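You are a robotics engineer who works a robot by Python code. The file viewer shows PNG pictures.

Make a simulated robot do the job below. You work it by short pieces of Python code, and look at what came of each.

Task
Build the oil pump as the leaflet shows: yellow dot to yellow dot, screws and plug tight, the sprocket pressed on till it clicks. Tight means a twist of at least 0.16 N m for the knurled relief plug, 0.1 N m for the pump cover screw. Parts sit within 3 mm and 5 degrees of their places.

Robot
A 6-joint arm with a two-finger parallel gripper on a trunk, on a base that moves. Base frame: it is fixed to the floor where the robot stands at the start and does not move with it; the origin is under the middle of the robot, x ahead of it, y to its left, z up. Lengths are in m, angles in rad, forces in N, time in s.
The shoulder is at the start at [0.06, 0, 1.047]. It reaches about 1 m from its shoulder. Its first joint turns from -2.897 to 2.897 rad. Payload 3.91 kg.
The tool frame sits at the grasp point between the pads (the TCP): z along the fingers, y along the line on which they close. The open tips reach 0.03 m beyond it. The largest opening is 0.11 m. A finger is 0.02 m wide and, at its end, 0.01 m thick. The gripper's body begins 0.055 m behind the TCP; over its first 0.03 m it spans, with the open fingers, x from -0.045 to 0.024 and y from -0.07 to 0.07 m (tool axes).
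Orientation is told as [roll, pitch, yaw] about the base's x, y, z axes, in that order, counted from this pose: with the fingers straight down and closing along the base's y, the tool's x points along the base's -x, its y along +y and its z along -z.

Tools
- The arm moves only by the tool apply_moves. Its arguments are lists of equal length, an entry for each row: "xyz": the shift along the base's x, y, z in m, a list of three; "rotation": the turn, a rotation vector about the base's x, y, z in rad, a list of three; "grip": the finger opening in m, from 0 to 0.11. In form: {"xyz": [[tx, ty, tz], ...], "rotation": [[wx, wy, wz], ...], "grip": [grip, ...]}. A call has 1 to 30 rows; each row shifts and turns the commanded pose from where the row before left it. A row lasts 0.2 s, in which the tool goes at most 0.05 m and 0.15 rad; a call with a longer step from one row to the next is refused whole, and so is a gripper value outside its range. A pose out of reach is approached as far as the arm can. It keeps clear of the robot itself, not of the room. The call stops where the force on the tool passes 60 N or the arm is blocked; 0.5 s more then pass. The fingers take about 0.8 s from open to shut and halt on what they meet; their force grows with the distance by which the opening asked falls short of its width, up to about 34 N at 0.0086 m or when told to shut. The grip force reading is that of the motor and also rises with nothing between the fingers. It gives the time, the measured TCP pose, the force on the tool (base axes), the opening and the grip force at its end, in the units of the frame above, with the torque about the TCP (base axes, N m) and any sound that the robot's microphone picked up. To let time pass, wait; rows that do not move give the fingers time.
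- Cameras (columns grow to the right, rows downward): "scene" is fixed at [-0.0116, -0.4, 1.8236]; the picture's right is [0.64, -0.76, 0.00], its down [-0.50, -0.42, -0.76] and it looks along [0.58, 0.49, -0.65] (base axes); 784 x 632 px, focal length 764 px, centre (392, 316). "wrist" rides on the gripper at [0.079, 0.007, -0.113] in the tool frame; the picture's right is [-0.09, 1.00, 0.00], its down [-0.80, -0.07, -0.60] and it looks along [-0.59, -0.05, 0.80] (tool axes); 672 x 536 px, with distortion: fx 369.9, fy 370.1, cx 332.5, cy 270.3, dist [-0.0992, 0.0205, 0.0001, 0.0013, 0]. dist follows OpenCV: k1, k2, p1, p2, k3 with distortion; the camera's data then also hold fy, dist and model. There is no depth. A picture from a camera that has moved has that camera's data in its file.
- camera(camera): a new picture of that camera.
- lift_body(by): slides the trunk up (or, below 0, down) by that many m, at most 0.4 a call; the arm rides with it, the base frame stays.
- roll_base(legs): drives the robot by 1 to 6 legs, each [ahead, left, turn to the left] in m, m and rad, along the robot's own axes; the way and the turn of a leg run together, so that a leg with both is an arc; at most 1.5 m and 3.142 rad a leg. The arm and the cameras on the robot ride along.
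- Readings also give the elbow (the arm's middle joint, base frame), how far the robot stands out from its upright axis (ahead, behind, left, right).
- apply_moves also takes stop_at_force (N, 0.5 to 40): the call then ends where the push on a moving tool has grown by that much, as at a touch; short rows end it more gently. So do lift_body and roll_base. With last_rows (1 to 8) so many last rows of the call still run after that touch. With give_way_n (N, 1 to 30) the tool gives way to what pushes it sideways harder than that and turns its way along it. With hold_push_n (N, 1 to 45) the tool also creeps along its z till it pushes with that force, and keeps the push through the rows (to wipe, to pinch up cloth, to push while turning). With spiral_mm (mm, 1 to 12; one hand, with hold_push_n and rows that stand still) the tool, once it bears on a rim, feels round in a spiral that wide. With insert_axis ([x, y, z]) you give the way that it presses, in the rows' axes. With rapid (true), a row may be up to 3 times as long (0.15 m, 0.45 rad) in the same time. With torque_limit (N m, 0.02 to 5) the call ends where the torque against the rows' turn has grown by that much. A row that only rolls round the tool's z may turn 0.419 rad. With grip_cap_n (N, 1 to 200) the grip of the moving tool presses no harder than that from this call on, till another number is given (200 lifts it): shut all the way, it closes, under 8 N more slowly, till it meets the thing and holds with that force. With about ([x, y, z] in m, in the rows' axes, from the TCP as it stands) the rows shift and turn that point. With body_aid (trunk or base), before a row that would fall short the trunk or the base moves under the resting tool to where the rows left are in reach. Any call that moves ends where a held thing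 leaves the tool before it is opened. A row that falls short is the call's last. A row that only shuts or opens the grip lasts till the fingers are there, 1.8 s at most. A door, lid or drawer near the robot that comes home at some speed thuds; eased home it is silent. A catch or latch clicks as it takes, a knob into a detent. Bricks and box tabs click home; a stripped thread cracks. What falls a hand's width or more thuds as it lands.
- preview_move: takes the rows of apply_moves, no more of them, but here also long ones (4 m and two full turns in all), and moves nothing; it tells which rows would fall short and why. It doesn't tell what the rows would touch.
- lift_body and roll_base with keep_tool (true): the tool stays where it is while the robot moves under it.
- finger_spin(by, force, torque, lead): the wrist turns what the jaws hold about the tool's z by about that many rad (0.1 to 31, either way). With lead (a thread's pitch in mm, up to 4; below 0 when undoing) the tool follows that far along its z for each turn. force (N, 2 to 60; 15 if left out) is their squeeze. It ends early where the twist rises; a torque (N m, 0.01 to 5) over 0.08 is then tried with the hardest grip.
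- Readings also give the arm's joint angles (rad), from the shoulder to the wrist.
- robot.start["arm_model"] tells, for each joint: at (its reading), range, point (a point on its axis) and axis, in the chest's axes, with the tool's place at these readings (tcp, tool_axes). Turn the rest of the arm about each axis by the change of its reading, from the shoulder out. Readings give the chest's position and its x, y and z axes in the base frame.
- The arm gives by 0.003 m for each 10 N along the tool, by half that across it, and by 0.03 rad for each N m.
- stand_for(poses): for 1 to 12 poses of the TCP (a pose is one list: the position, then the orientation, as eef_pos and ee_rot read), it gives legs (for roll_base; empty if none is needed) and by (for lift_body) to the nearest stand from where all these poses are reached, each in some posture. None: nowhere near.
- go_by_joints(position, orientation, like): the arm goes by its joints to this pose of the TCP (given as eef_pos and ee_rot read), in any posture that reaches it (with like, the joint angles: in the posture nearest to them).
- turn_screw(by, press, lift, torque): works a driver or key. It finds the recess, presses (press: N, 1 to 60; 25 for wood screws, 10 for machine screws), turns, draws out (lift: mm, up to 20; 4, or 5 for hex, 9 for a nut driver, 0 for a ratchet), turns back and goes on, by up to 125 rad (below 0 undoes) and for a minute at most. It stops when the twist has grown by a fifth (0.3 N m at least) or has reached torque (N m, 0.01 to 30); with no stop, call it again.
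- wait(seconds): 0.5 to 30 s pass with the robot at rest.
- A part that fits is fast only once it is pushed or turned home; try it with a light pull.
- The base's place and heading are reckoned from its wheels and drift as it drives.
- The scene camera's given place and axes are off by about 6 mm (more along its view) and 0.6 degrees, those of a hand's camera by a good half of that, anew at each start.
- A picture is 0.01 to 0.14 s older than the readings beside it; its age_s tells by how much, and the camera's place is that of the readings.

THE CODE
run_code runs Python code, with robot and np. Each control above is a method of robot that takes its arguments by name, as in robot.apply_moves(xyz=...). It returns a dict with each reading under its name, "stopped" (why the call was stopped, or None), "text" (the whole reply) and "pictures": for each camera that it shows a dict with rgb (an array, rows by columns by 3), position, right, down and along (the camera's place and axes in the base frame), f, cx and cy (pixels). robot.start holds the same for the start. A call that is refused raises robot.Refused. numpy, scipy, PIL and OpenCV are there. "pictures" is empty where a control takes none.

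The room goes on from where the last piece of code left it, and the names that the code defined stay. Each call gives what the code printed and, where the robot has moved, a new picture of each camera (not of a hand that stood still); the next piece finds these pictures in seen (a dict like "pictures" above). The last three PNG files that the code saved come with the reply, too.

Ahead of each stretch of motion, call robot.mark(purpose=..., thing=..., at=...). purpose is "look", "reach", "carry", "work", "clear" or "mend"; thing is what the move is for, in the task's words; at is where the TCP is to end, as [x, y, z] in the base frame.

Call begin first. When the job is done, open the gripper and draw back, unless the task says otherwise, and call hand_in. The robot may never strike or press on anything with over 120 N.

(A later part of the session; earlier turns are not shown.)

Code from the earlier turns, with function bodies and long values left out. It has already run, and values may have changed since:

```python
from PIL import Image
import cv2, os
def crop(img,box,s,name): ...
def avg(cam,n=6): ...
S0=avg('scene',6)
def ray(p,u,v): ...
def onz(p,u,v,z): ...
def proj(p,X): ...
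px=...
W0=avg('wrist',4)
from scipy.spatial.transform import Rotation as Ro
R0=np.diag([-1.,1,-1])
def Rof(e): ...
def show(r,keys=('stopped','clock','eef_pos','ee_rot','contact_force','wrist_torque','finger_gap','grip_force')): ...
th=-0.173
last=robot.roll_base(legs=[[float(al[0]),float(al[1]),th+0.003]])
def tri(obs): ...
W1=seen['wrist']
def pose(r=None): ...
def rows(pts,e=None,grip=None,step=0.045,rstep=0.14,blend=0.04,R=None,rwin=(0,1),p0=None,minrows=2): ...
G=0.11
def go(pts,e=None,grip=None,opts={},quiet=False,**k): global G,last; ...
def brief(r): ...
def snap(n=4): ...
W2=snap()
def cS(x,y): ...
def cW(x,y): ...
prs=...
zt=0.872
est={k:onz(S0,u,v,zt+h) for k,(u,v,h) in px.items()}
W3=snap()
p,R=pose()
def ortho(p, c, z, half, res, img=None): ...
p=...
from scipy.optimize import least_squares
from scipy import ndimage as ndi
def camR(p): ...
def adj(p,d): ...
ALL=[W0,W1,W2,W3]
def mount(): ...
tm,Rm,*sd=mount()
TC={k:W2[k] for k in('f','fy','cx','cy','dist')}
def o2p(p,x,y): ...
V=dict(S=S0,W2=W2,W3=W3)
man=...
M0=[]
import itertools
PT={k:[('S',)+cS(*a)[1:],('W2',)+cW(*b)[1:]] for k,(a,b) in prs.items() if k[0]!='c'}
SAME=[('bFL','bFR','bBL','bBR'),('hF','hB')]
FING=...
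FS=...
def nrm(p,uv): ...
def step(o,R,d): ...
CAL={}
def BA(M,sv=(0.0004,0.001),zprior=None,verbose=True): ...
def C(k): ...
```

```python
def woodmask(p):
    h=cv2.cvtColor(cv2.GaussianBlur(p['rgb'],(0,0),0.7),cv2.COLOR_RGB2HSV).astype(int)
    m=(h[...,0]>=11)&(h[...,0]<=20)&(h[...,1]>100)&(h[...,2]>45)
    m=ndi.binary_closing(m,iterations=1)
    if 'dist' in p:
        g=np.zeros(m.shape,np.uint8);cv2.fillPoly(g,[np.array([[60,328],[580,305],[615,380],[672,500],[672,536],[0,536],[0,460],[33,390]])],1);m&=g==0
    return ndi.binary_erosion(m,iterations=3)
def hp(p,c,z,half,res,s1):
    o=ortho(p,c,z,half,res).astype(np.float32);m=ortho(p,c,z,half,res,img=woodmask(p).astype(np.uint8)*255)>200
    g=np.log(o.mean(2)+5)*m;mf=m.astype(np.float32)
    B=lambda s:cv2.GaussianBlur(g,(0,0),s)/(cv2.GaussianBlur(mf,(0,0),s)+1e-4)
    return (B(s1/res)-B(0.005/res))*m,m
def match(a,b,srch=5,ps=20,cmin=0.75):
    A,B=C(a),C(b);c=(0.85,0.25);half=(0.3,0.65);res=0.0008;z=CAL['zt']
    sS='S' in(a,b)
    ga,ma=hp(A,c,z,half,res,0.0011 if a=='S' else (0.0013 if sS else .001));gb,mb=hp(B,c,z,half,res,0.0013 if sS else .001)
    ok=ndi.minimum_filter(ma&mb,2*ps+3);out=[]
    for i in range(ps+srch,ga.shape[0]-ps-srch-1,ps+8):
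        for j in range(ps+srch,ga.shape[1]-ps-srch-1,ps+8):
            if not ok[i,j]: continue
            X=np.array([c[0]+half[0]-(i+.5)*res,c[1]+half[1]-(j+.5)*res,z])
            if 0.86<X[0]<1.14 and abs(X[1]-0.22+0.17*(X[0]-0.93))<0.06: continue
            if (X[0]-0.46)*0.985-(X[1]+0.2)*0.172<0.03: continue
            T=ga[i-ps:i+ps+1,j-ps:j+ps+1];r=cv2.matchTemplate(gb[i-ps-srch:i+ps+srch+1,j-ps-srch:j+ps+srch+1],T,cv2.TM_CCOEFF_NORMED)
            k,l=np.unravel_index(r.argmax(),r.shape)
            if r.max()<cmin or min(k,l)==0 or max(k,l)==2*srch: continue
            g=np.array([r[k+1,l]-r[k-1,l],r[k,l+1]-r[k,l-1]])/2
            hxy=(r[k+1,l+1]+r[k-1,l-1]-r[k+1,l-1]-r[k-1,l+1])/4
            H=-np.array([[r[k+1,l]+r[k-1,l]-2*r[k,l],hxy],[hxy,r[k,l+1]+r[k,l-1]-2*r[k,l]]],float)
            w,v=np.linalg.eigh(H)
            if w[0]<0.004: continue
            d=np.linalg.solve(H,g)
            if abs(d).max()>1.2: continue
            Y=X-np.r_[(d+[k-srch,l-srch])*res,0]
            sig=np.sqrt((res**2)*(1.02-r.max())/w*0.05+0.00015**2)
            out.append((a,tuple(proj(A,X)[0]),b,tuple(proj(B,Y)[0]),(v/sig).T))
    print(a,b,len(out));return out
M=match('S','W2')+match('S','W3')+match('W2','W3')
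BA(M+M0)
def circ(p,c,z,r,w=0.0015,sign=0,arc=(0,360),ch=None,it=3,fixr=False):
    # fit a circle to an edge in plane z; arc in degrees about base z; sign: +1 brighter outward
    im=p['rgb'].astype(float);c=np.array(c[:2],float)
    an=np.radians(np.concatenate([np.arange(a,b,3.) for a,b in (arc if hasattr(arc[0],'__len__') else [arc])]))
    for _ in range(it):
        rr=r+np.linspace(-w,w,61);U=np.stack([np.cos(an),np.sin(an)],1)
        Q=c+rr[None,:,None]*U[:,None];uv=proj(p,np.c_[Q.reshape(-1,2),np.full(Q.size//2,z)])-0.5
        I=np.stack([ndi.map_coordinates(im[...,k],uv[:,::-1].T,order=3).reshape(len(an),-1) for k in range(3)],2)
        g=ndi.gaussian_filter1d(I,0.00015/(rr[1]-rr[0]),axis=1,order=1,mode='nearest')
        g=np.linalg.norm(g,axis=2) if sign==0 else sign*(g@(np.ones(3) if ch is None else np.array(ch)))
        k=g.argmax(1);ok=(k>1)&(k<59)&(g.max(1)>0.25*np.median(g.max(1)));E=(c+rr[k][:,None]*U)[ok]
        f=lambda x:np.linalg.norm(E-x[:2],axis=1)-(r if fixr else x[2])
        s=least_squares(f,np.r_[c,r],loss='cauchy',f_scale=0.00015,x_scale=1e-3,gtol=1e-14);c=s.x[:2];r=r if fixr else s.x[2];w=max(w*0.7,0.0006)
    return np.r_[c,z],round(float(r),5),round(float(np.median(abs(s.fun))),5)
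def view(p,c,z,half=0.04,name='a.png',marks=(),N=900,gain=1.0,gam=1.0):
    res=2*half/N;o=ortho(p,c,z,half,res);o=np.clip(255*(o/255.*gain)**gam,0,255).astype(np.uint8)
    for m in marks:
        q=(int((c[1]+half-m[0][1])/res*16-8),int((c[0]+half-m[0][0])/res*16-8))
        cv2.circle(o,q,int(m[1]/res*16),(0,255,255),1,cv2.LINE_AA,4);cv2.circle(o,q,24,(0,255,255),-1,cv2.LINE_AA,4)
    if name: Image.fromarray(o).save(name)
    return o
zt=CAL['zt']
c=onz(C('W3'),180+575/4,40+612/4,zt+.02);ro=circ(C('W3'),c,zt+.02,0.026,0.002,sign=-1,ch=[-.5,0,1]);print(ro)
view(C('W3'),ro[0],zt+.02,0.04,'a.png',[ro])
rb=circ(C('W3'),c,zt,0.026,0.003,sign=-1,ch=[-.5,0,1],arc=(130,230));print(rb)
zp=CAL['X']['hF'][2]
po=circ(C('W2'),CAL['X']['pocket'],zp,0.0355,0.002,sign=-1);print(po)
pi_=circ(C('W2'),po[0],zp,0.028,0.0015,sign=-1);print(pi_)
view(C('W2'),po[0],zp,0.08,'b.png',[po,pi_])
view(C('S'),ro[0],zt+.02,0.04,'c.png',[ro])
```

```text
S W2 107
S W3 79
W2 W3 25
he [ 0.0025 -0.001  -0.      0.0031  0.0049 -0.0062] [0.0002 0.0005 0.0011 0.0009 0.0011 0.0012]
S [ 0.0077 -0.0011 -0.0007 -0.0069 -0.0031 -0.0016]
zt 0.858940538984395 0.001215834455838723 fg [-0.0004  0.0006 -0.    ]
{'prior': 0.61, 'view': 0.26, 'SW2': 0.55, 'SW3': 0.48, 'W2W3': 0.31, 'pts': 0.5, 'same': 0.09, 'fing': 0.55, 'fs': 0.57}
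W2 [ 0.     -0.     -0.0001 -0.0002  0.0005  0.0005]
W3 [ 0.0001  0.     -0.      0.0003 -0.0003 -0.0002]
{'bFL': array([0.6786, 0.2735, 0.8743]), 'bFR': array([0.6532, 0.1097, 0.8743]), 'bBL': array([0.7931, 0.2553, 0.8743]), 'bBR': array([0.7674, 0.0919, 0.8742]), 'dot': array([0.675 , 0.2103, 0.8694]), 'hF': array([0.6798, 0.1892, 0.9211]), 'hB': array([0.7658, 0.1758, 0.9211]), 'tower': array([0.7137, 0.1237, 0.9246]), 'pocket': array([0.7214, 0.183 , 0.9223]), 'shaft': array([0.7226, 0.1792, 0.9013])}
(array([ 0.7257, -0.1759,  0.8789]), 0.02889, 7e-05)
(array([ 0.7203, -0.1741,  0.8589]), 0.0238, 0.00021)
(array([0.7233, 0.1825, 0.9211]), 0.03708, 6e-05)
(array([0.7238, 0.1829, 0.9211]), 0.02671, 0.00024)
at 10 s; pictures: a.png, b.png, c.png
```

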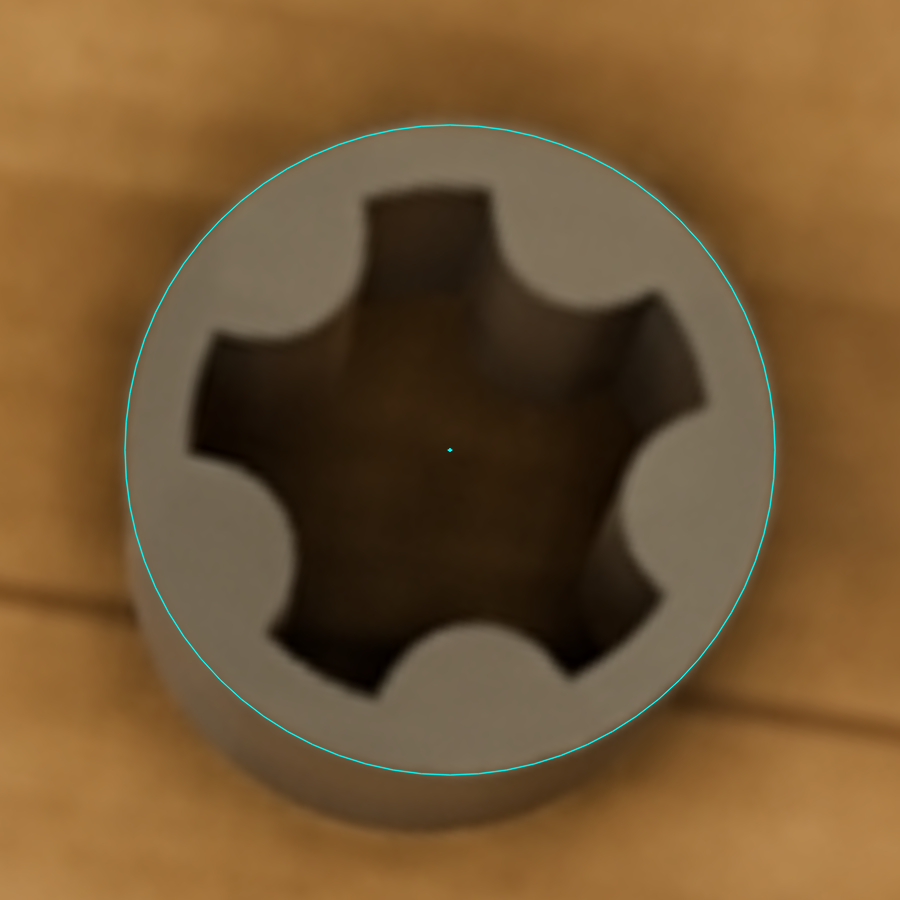

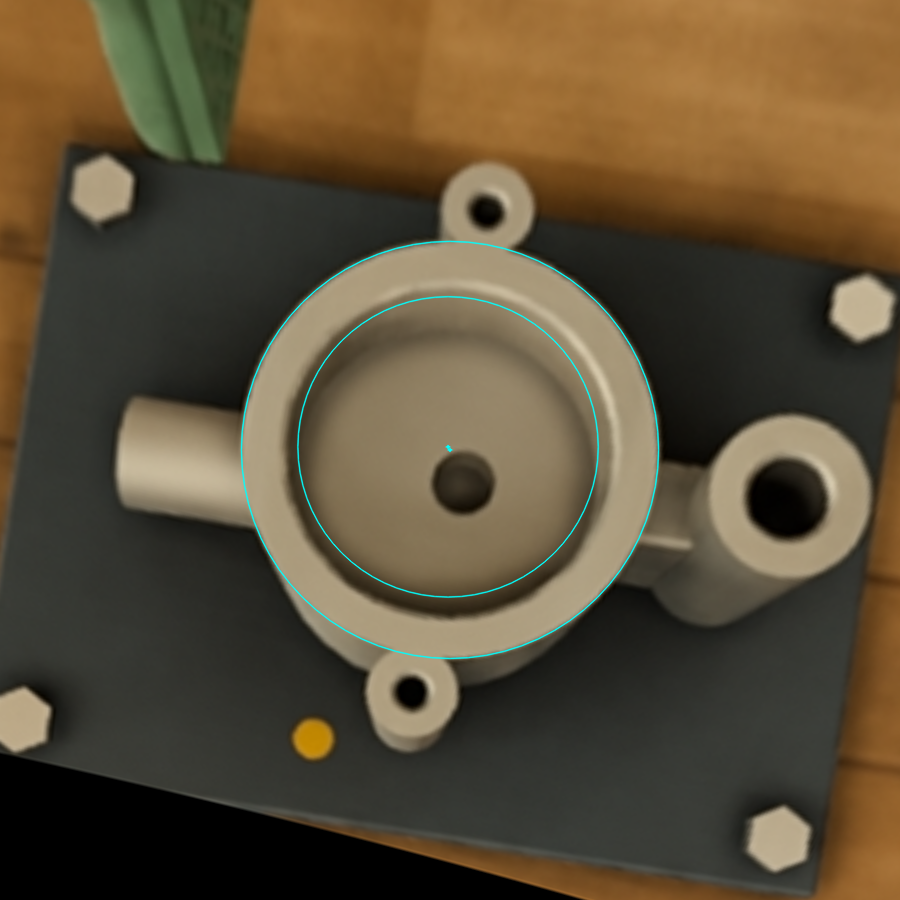

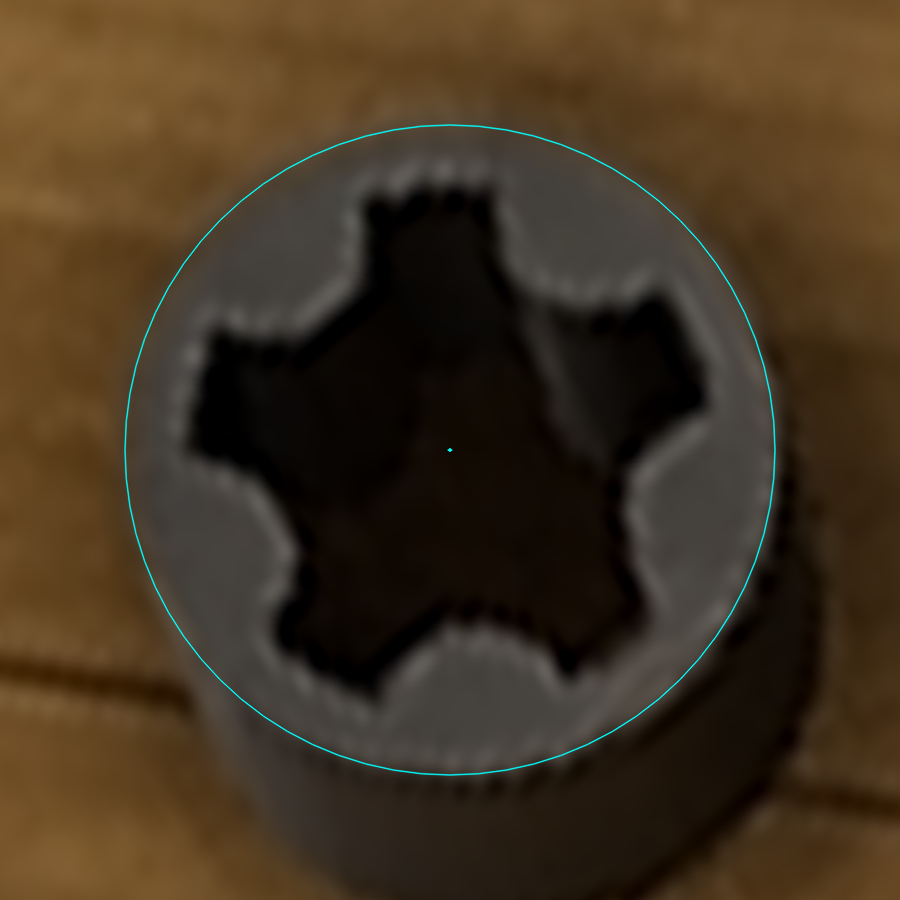

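```python
Sc=C('S')
a=onz(Sc,272.5,205,zt+.002);b=onz(Sc,407,284,zt+.002);print(a,b,np.linalg.norm(a-b))
u=(b-a)/np.linalg.norm(b-a)
def onpl(p,uv,o,n):
    d=ray(p,*uv);return p['position']+d*((o-p['position'])@n)/(d@n)
ta=onpl(Sc,(312.8,76),a,u);tb=onpl(Sc,(461.6,140),b,u);print(ta,tb,np.linalg.norm(ta-a),np.linalg.norm(tb-b))
LF=(a,b,ta,tb)
def leaf(p,x0,x1,y0,y1,name,N=1000):
    a,b,ta,tb=LF;w=np.linalg.norm(b-a)*(x1-x0);h=np.linalg.norm(tb-b)*(y1-y0);M_=int(N*h/w)
    X,Y=np.meshgrid(np.linspace(x0,x1,N),np.linspace(y0,y1,M_));X=X.reshape(-1,1);Y=Y.reshape(-1,1)
    Q=(ta*(1-X)+tb*X)*(1-Y)+(a*(1-X)+b*X)*Y;uv=(proj(p,Q)-.5).reshape(M_,N,2).astype(np.float32)
    Image.fromarray(cv2.remap(p['rgb'],uv[...,0],uv[...,1],cv2.INTER_LANCZOS4)).save(name)
leaf(Sc,.25,.75,.09,.40,'a.png',1200)
view(Sc,onz(Sc,510.5,274,zt+.032),zt+.032,0.04,'b.png',gain=1.5)
view(C('W2'),onz(C('W2'),653,313,zt+.032),zt+.032,0.06,'c.png')
leaf(C('W2'),.6,1,.68,1,'c.png')
```

```text
[0.9534 0.7695 0.8609] [0.9291 0.349  0.8609] 0.4212555197249161
[1.1016 0.761  1.1229] [1.0764 0.3405 1.1242] 0.3010616096348903 0.3017877248262927
at 10 s; pictures: a.png, b.png, c.png
```

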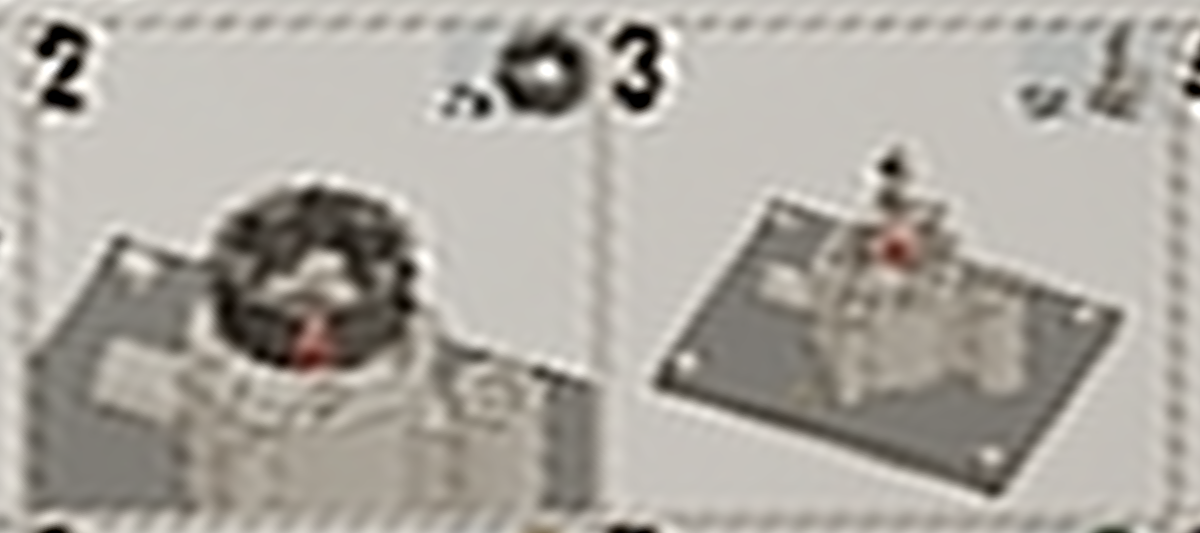

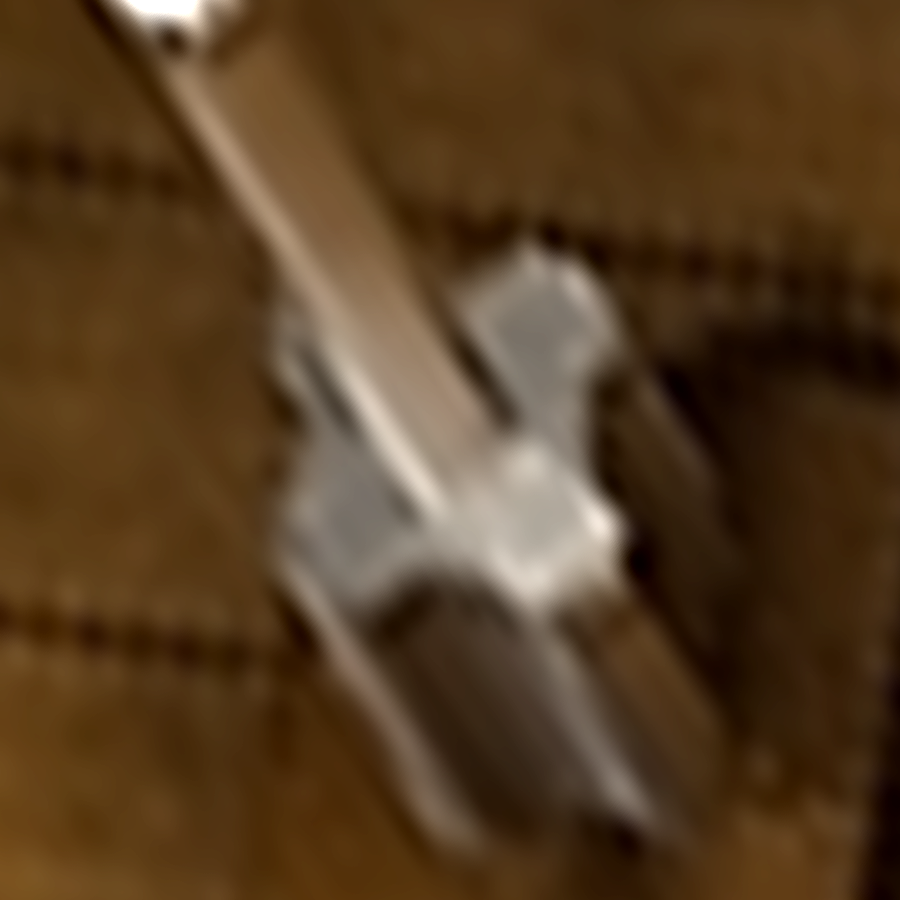

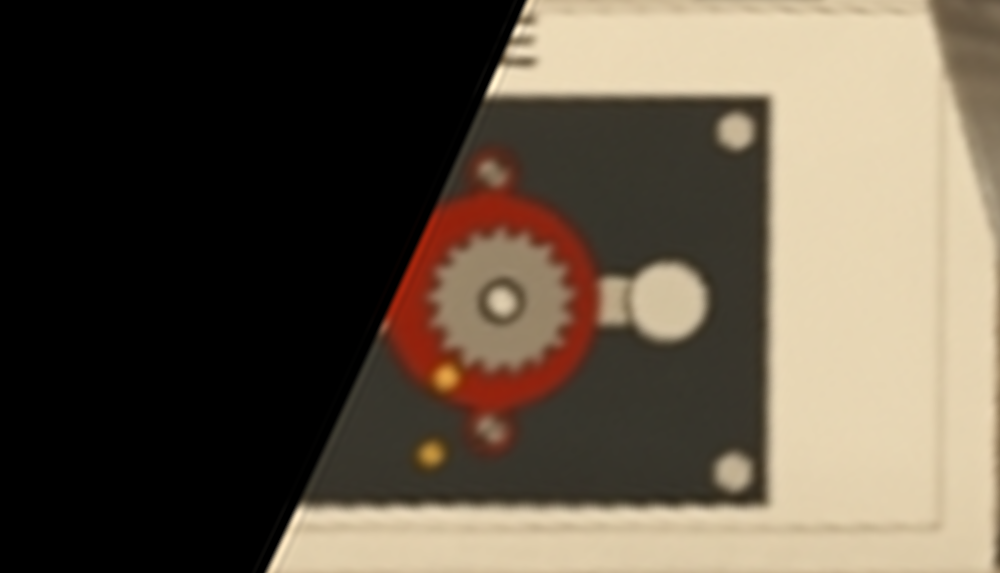

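```python
print(last['pictures'].keys())
def tcp_of(w):
    Rt=camR(w)@Rm.T;return np.array(w['position'])-Rt@tm,Rt
_pose=pose
def pose(r=None):
    if r is not None: return _pose(r)
    return tcp_of(robot.camera(camera='wrist')['pictures']['wrist'])
def eul(R): return Ro.from_matrix(R@R0.T).as_euler('xyz')
def snap(name=None,n=4):
    p=avg('wrist',n);p['tcp'],p['R']=_pose(last);ALL.append(p)
    if name: SN[name]=p
    t,R=tcp_of(p);print(name,'tcp',t,eul(R));return p
SN={}
def grip(g,n=1,**k):
    global last,G
    G=g;last=robot.apply_moves(xyz=[[0,0,0]]*n,rotation=[[0,0,0]]*n,grip=[g]*n,**k);brief(last);return last
for w in ALL: t,R=tcp_of(w);print(t,eul(R))
tg=[0.7257,-0.1759,0.901]
robot.mark(purpose='reach',thing='outer rotor',at=tg)
go([tg],e=[0,0,-0.185],step=0.03)
W4=snap('W4')
V['W4']=W4
M+=match('S','W4')+match('W3','W4')+match('W2','W4')
BA(M+M0);zt=CAL['zt']
for k in('W3','W4'):
    ro=circ(C(k),ro[0],zt+.02,0.0288,0.001,sign=-1,ch=[-.5,0,1],arc=[(-60,60),(120,240)]);print(ro)
crop(W4['rgb'],(180,120,480,340),4,'a.png')
```

```text
dict_keys([])
[-0.0088  0.4443  1.2107] [-0.0004 -0.0003  0.0001]
[0.3569 0.5816 1.2116] [-0.0021 -0.0019 -0.1694]
[0.7357 0.1675 1.0286] [ 0.0015  0.0036 -0.1757]
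[ 0.7148 -0.1722  0.9667] [ 0.0039 -0.0014 -0.166 ]
clock: 11.0 | eef_pos: [0.7277, -0.1733, 0.8996] | ee_rot: [-0.007, 0.006, -0.19] | contact_force: [0.0, -0.3, -0.1] | wrist_torque: [0.0, -0.01, 0.0] | finger_gap: 0.0701 | grip_force: 0.0 | joint angles: [0.375, 0.756, 0.0, 1.597, -0.01, 0.791, -0.344] | joints allow a turn about the tool's z of: [3.316, -2.618]
W4 tcp [ 0.7279 -0.1751  0.8979] [-0.0067  0.0045 -0.1902]
S W4 23
W3 W4 28
W2 W4 11
he [ 0.0024 -0.001  -0.0002  0.003   0.0055 -0.0064] [0.0002 0.0004 0.0011 0.0009 0.001  0.0011]
S [ 0.0082 -0.001  -0.002  -0.0069 -0.0035 -0.002 ]
zt 0.8585325514724603 0.0012199427955360599 fg [-0.0004  0.0007 -0.    ]
{'prior': 0.63, 'view': 0.73, 'SW2': 0.55, 'SW3': 0.48, 'W2W3': 0.31, 'SW4': 0.6, 'W3W4': 0.37, 'W2W4': 0.38, 'pts': 0.5, 'same': 0.09, 'fing': 0.54, 'fs': 0.6}
W2 [ 0.0001 -0.0001  0.0001 -0.0002  0.0003  0.0002]
W3 [-0.0001  0.0001  0.0004  0.0003 -0.0006 -0.0006]
W4 [ 0.      0.     -0.001  -0.      0.0004  0.0005]
{'bFL': array([0.6786, 0.2737, 0.8739]), 'bFR': array([0.6532, 0.1097, 0.8739]), 'bBL': array([0.7931, 0.2555, 0.8739]), 'bBR': array([0.7676, 0.0919, 0.8739]), 'dot': array([0.6749, 0.2104, 0.869 ]), 'hF': array([0.6798, 0.1893, 0.9208]), 'hB': array([0.7659, 0.1759, 0.9208]), 'tower': array([0.7138, 0.1237, 0.9243]), 'pocket': array([0.7214, 0.183 , 0.922 ]), 'shaft': array([0.7226, 0.1793, 0.901 ])}
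(array([ 0.7261, -0.1763,  0.8785]), 0.02904, 4e-05)
(array([ 0.7261, -0.1762,  0.8785]), 0.02901, 4e-05)
at 11 s; pictures: scene, wrist, a.png
```

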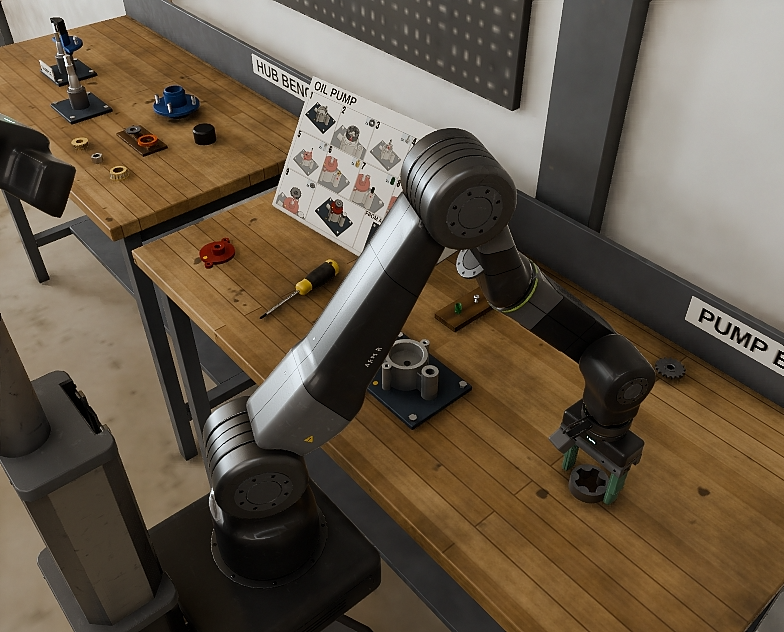

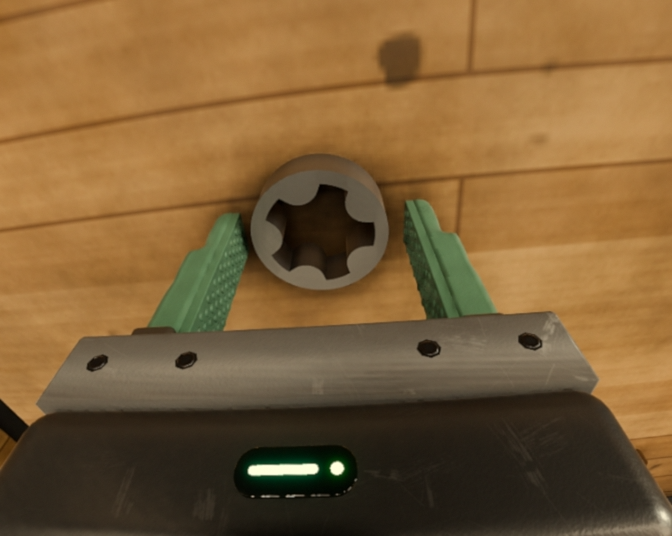

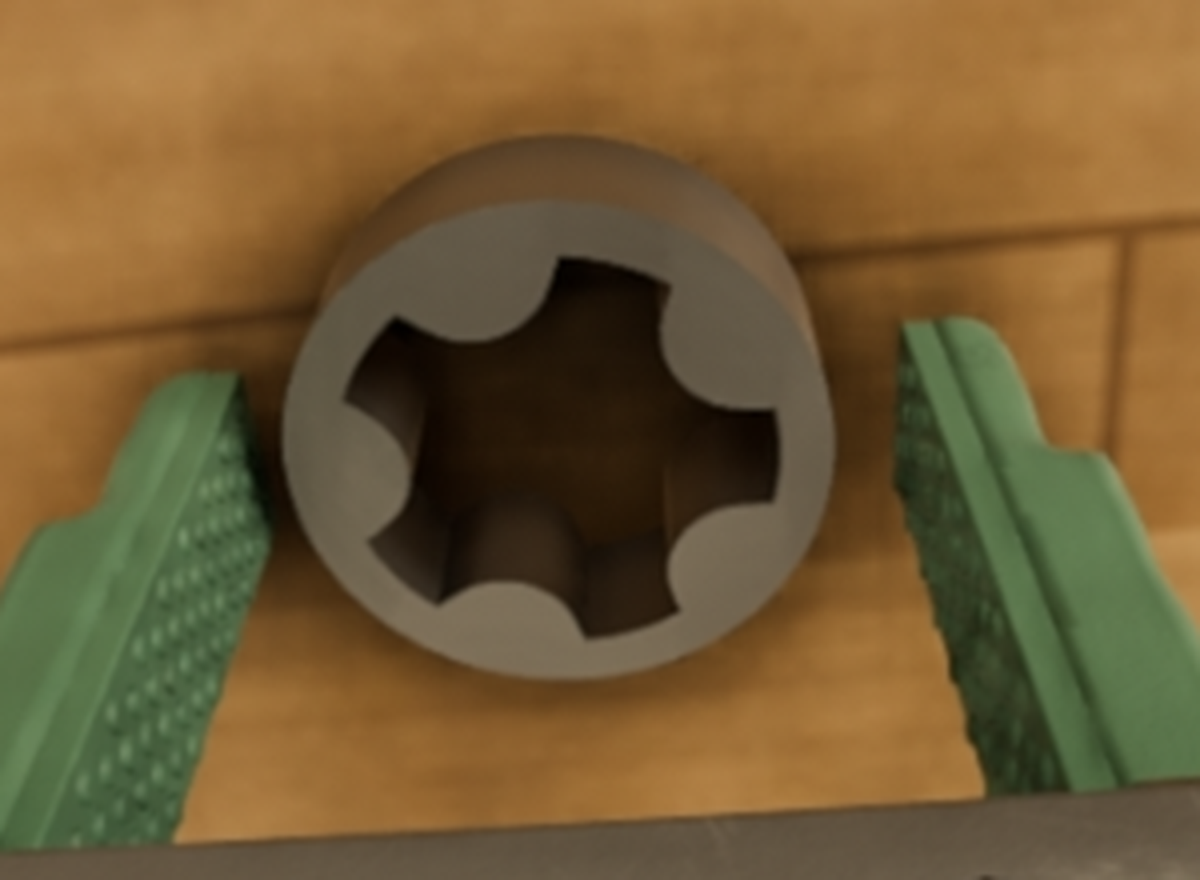

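```python
def pose(r=None):
    if r is not None: return _pose(r)
    a,A=tcp_of(robot.camera(camera='wrist')['pictures']['wrist']);b,B=_pose(last)
    return (a+b)/2,Ro.from_matrix([A,B]).mean().as_matrix()
robot.mark(purpose='reach',thing='outer rotor',at=[0.7278,-0.1745,0.899])
grip(0.0)
W5=snap('W5')
ro5=circ(C(W5),ro[0],zt+.02,0.0288,0.002,sign=-1,ch=[-.5,0,1],arc=[(-60,60),(120,240)]);print(ro5)
t,R=tcp_of(W5);print(R.T@(ro5[0]-t))
po=circ(C('W2'),po[0],CAL['X']['hF'][2],0.037,0.001,sign=-1);print(po)
if abs(last['finger_gap']-0.057)<0.004:
    off=R.T@(ro5[0]-t);e=[0,0,-0.124]
    tg=np.r_[(po[0]-Rof(e)@off)[:2],0.921+0.008+0.02+off[2]]
    robot.mark(purpose='carry',thing='outer rotor',at=tg.tolist())
    go([[0.7278,-0.1745,0.99],[tg[0],tg[1],0.995],tg],e=e,blend=[0.07,0.05])
    W6=snap('W6');crop(W6['rgb'],(180,60,480,340),4,'a.png')
```

```text
clock: 12.2 | eef_pos: [0.7273, -0.1737, 0.9] | ee_rot: [-0.006, -0.002, -0.189] | contact_force: [0.6, -0.4, -0.1] | mean force: [-0.08, -0.12, 0.16] | wrist_torque: [0.02, 0.02, -0.01] | finger_gap: 0.0574 | grip_force: 34.2 | joint angles: [0.377, 0.754, 0.0, 1.599, -0.005, 0.784, -0.353] | joints allow a turn about the tool's z of: [3.316, -2.618]
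W5 tcp [ 0.7282 -0.1752  0.8987] [-0.0032 -0.0031 -0.1903]
(array([ 0.727 , -0.175 ,  0.8785]), 0.02889, 6e-05)
[0.0012 0.     0.0202]
(array([0.7233, 0.1826, 0.9208]), 0.03712, 6e-05)
clock: 13.6 | eef_pos: [0.7262, -0.1025, 0.9895] | ee_rot: [-0.005, -0.001, -0.167] | contact_force: [0.0, -0.4, -0.4] | wrist_torque: [0.0, -0.04, 0.02] | finger_gap: 0.0001 | grip_force: 26.5 | joint angles: [0.237, 0.522, 0.0, 1.663, -0.007, 0.953, -0.234] | joints allow a turn about the tool's z of: [3.142, -2.793] | stopped in row 5: the held thing left the tool; the commanded pose is now the measured one
W6 tcp [ 0.7289 -0.1041  0.9891] [-0.0055 -0.0018 -0.1692]
at 14 s; pictures: scene, wrist, a.png
```

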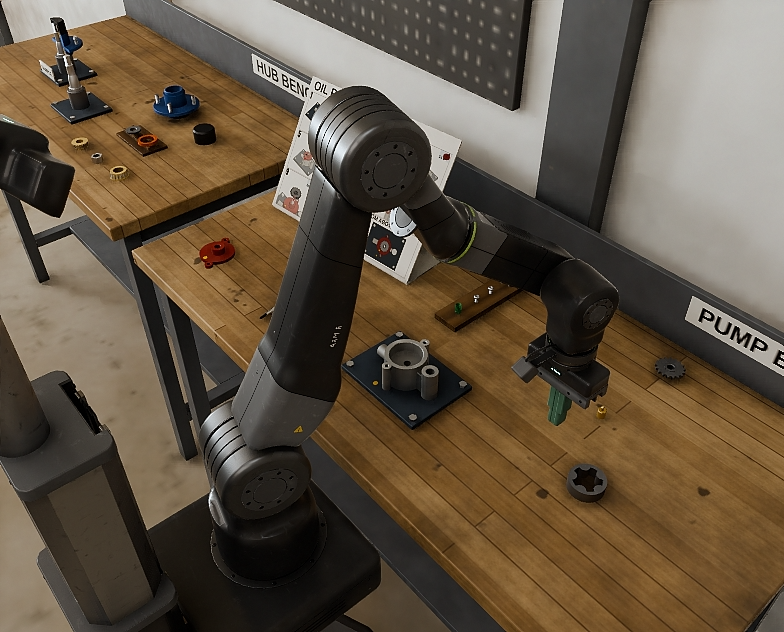

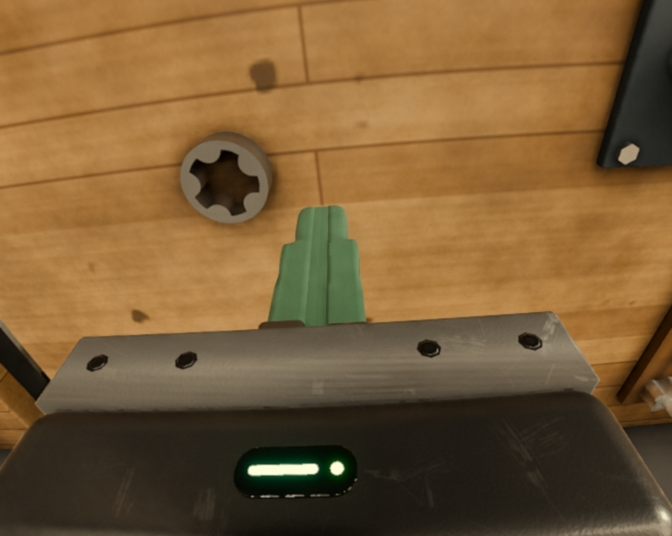

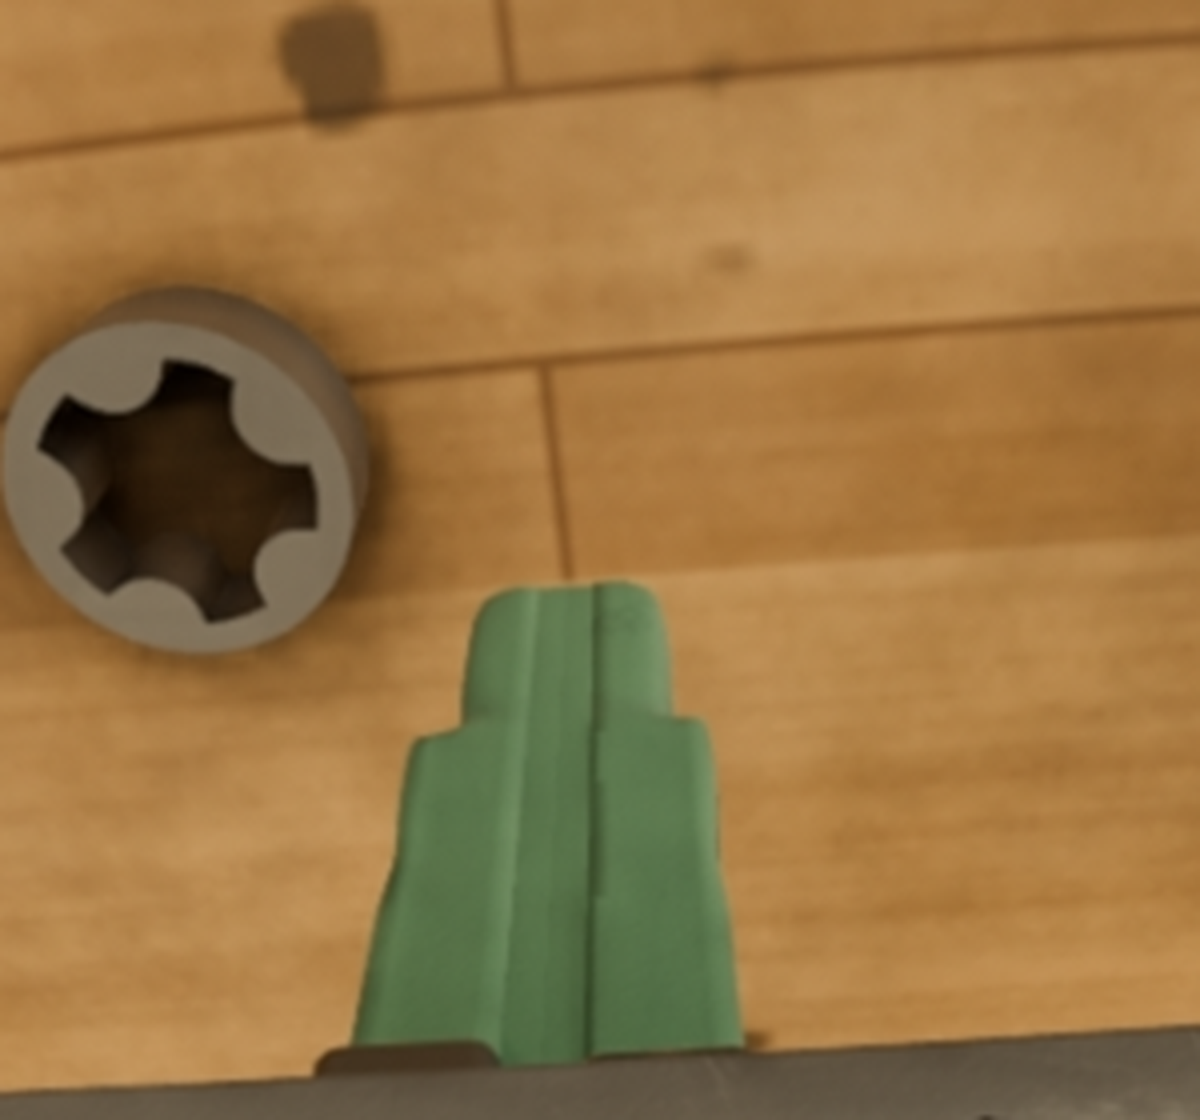

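```python
crop(W5['rgb'],(200,130,460,330),4.5,'a.png')
V['W6']=W6;V['W5']=W5
M+=match('S','W6')+match('W3','W6')+match('W2','W6')+match('W4','W5')+match('W4','W6')
PT['bBR'].append(('W6',628.8,153.5))
tm,Rm,*sd=mount();print(tm,sd)
BA(M+M0,sv=(0.0006,0.001));zt=CAL['zt']
c=onz(C('W6'),180+178/4,60+487/4,zt+.02)
ro6=circ(C('W6'),c,zt+.02,0.0288,0.003,sign=-1,ch=[-.5,0,1]);print(ro6)
view(C('W6'),ro6[0],zt+.02,0.04,'b.png',[ro6])
S6=avg('scene',4);crop(S6['rgb'],(500,330,620,510),6,'c.png')
t,R=pose();print(proj(C(S6),[t+R@[x,y,.03] for x in(.01,-.01) for y in (-.01,0,.01)])*6-[3000,1980])
```

```text
S W6 118
W3 W6 70
W2 W6 36
W4 W5 25
W4 W6 30
[ 0.0794  0.0072 -0.1135] [array([0.0012, 0.0009, 0.0007]), array([0.0013, 0.0009, 0.0011])]
he [ 0.0028 -0.0012 -0.0012  0.0034  0.0064 -0.0077] [0.0002 0.0004 0.0012 0.0007 0.0011 0.0012]
S [ 0.0086 -0.0013 -0.002  -0.0069 -0.0044 -0.0026]
zt 0.8588453246243807 0.0013220503110110194 fg [-0.0004  0.0007  0.    ]
{'prior': 0.71, 'view': 0.83, 'SW2': 0.55, 'SW3': 0.48, 'W2W3': 0.32, 'SW4': 0.63, 'W3W4': 0.37, 'W2W4': 0.36, 'SW6': 0.47, 'W3W6': 0.46, 'W2W6': 0.38, 'W4W5': 0.38, 'W4W6': 0.51, 'pts': 0.52, 'same': 0.19, 'fing': 0.53, 'fs': 0.65}
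W2 [ 0.0002 -0.0001  0.0007 -0.0005  0.      0.0006]
W3 [ 0.      0.0005  0.0011  0.0005 -0.0008 -0.0002]
W4 [ 0.0002  0.0004 -0.0003 -0.      0.0002  0.0011]
W6 [ 0.0001 -0.0005 -0.0016  0.0001  0.0009 -0.0006]
W5 [-0.0003 -0.0003 -0.0004 -0.     -0.     -0.0009]
{'bFL': array([0.6782, 0.2744, 0.8738]), 'bFR': array([0.6529, 0.1102, 0.8738]), 'bBL': array([0.7929, 0.2563, 0.8738]), 'bBR': array([0.7673, 0.0924, 0.8737]), 'dot': array([0.6746, 0.211 , 0.8693]), 'hF': array([0.6795, 0.1899, 0.9211]), 'hB': array([0.7656, 0.1766, 0.9211]), 'tower': array([0.7135, 0.1243, 0.9246]), 'pocket': array([0.7211, 0.1837, 0.9223]), 'shaft': array([0.7223, 0.1799, 0.9013])}
(array([ 0.7251, -0.1721,  0.8788]), 0.02904, 5e-05)
[[341.9247 584.3093]
 [310.8701 560.6917]
 [280.1319 537.3148]
 [395.2703 544.4582]
 [364.2069 521.2425]
 [333.4574 498.2614]]
at 14 s; pictures: a.png, b.png, c.png
```

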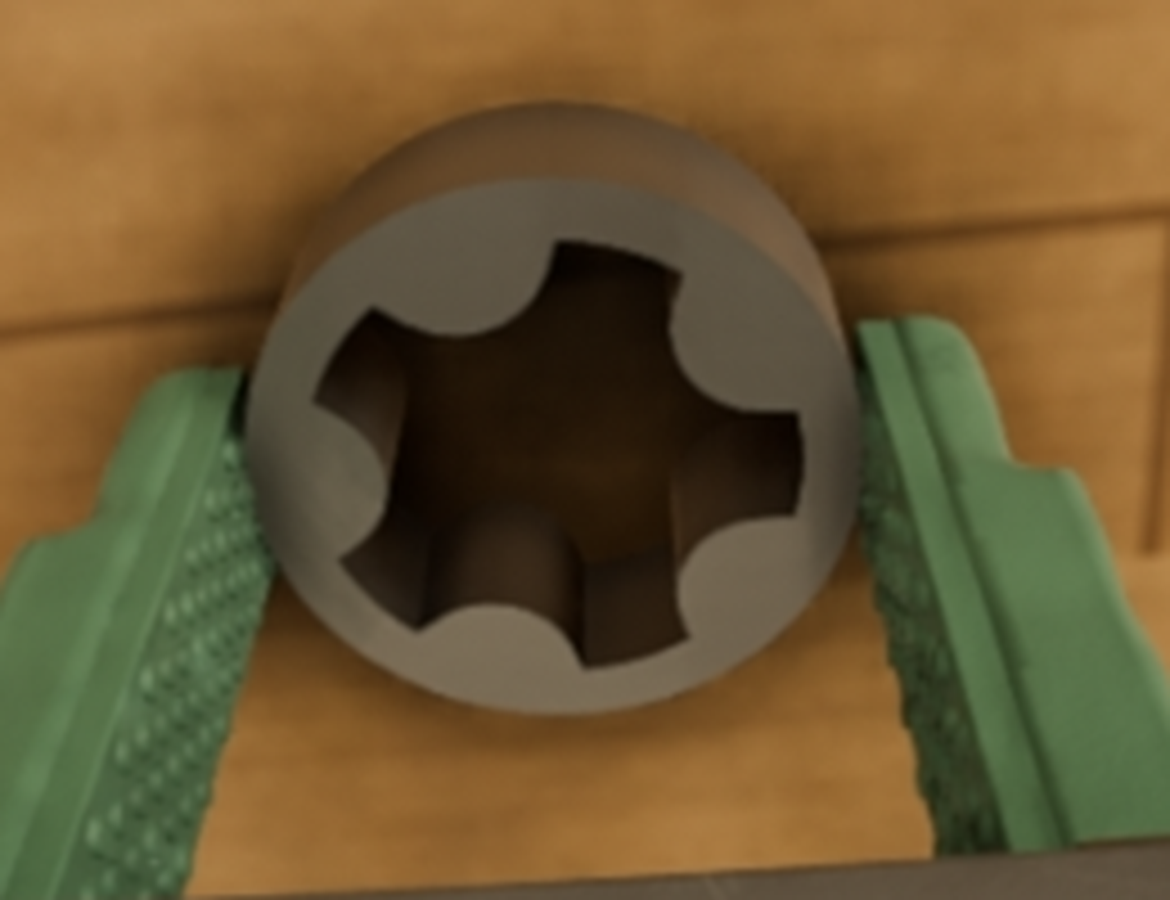

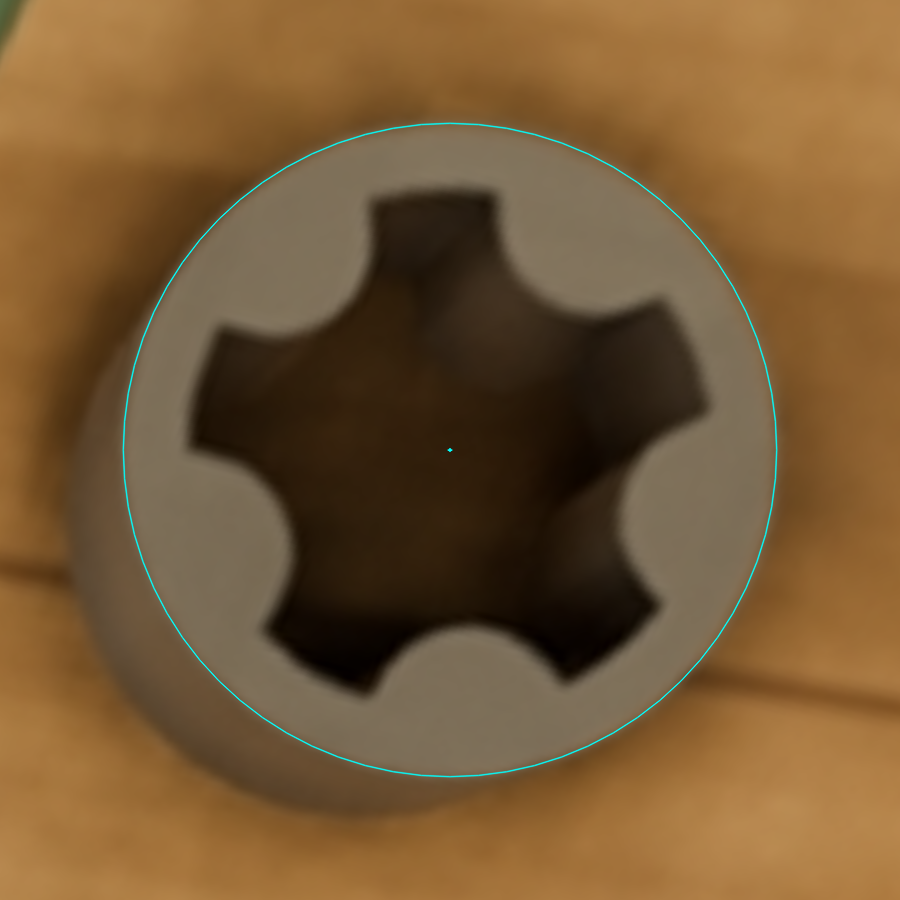

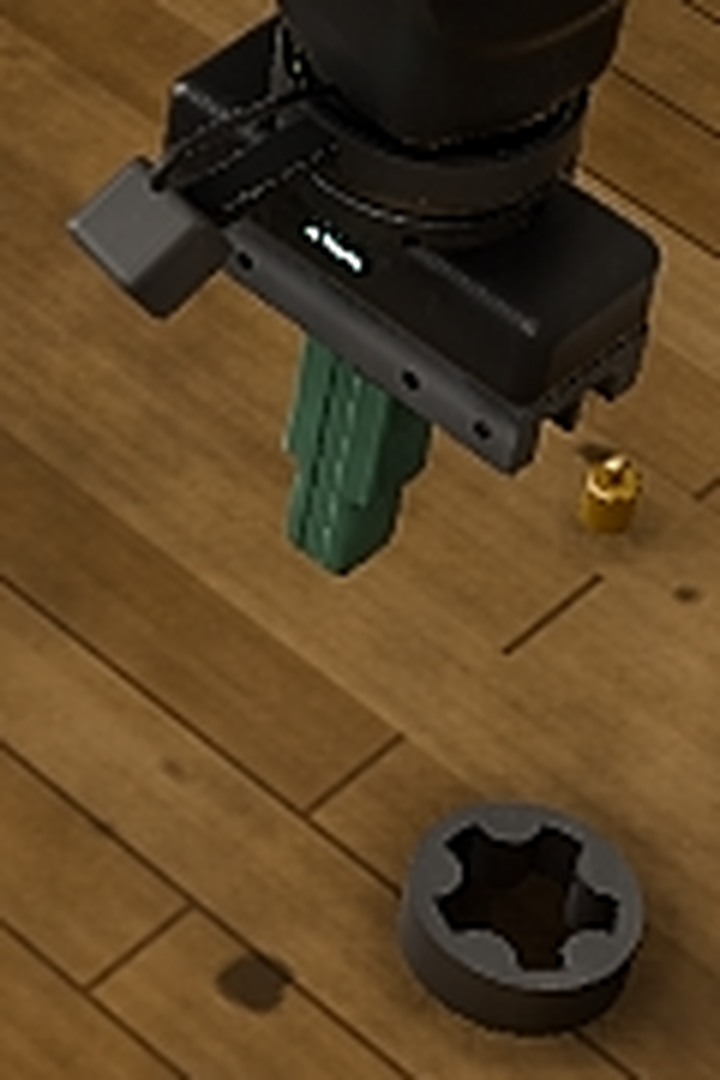

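```python
def tiles(L,name,s=14,h=14):
    T=[]
    for p,u,v in L:
        u0,v0=int(round(u))-h,int(round(v))-h
        im=np.array(Image.fromarray(p['rgb']).crop((u0,v0,u0+2*h,v0+2*h)).resize((2*h*s,2*h*s),Image.BICUBIC))
        cv2.drawMarker(im,(int((u-u0)*s),int((v-v0)*s)),(255,0,255),cv2.MARKER_CROSS,14,1);T.append(im)
    while len(T)%4: T.append(T[0]*0)
    Image.fromarray(np.vstack([np.hstack(T[i:i+4]) for i in range(0,len(T),4)])).save(name)
def edge_line(p,a,b,w=2.5):
    im=p['rgb'].astype(float);a=np.array(a);b=np.array(b);d=(b-a)/np.linalg.norm(b-a);n=np.array([-d[1],d[0]]);E=[]
    for t in np.linspace(0,1,15):
        s=np.linspace(-w,w,101);q=a+(b-a)*t+s[:,None]*n
        I=np.stack([ndi.map_coordinates(im[...,k],(q-.5)[:,::-1].T,order=3) for k in range(3)],1)
        g=np.linalg.norm(np.gradient(I,axis=0),axis=1);E.append(q[g.argmax()])
    E=np.array(E);vx,vy,x0,y0=cv2.fitLine(E.astype(np.float32),cv2.DIST_L1,0,.01,.01).ravel()
    return np.array([-vy,vx,vy*x0-vx*y0])
T=C(TC);L=[];F2=[]
for p,g in((W0,.11),(W2,.0849),(W3,.0701),(W5,.0574)):
    for s in(-1,1):
        y=s*(g/2+.0007);P_=lambda x,y,z:proj(T,[x,y,z])[0]
        tip=edge_line(p,P_(.0096,y+s*.0006,.03),P_(.0096,y+s*.003,.03),2)
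        side=edge_line(p,P_(.008,y,.03),P_(-.007 if g>.06 else .004,y,.03),2)
        c=np.cross(tip,side);c=c[:2]/c[2];L.append((p,*c));print(g,s,c,P_(.0096,y,.03));F2.append((g,s,1,*c))
tiles(L,'a.png',12,12)
# fit corner place without priors (camera fixed)
f=lambda x:np.concatenate([proj(T,[x[0],x[1]+s*(g/2+x[3]),x[2]])[0]-[u,v] for g,s,_,u,v in F2])
s=least_squares(f,[.01,0,.03,0],x_scale=1e-3);print(s.x,s.fun)
```

```text
0.11 -1 [196.7256 216.5325] [196.0279 217.5187]
0.11 1 [451.7656 198.3721] [449.9993 199.5438]
0.0849 -1 [223.9268 213.9582] [223.233  215.3069]
0.0849 1 [422.4095 200.0256] [420.8684 201.3034]
0.0701 -1 [240.5579 213.0179] [239.5422 214.0139]
0.0701 1 [404.9723 201.1065] [403.6353 202.3807]
0.0574 -1 [255.7435 211.4251] [253.6816 212.913 ]
0.0574 1 [386.7136 201.4063] [388.8344 203.3277]
[ 0.0126  0.0008  0.0251 -0.0009] [-0.8118 -0.2246  0.1391 -0.203   0.2166  0.0452 -0.7136 -0.0367  0.5179
 -0.3606 -1.151  -0.0009  0.0162  0.0869  1.7548  0.6822]
at 14 s; pictures: a.png
```

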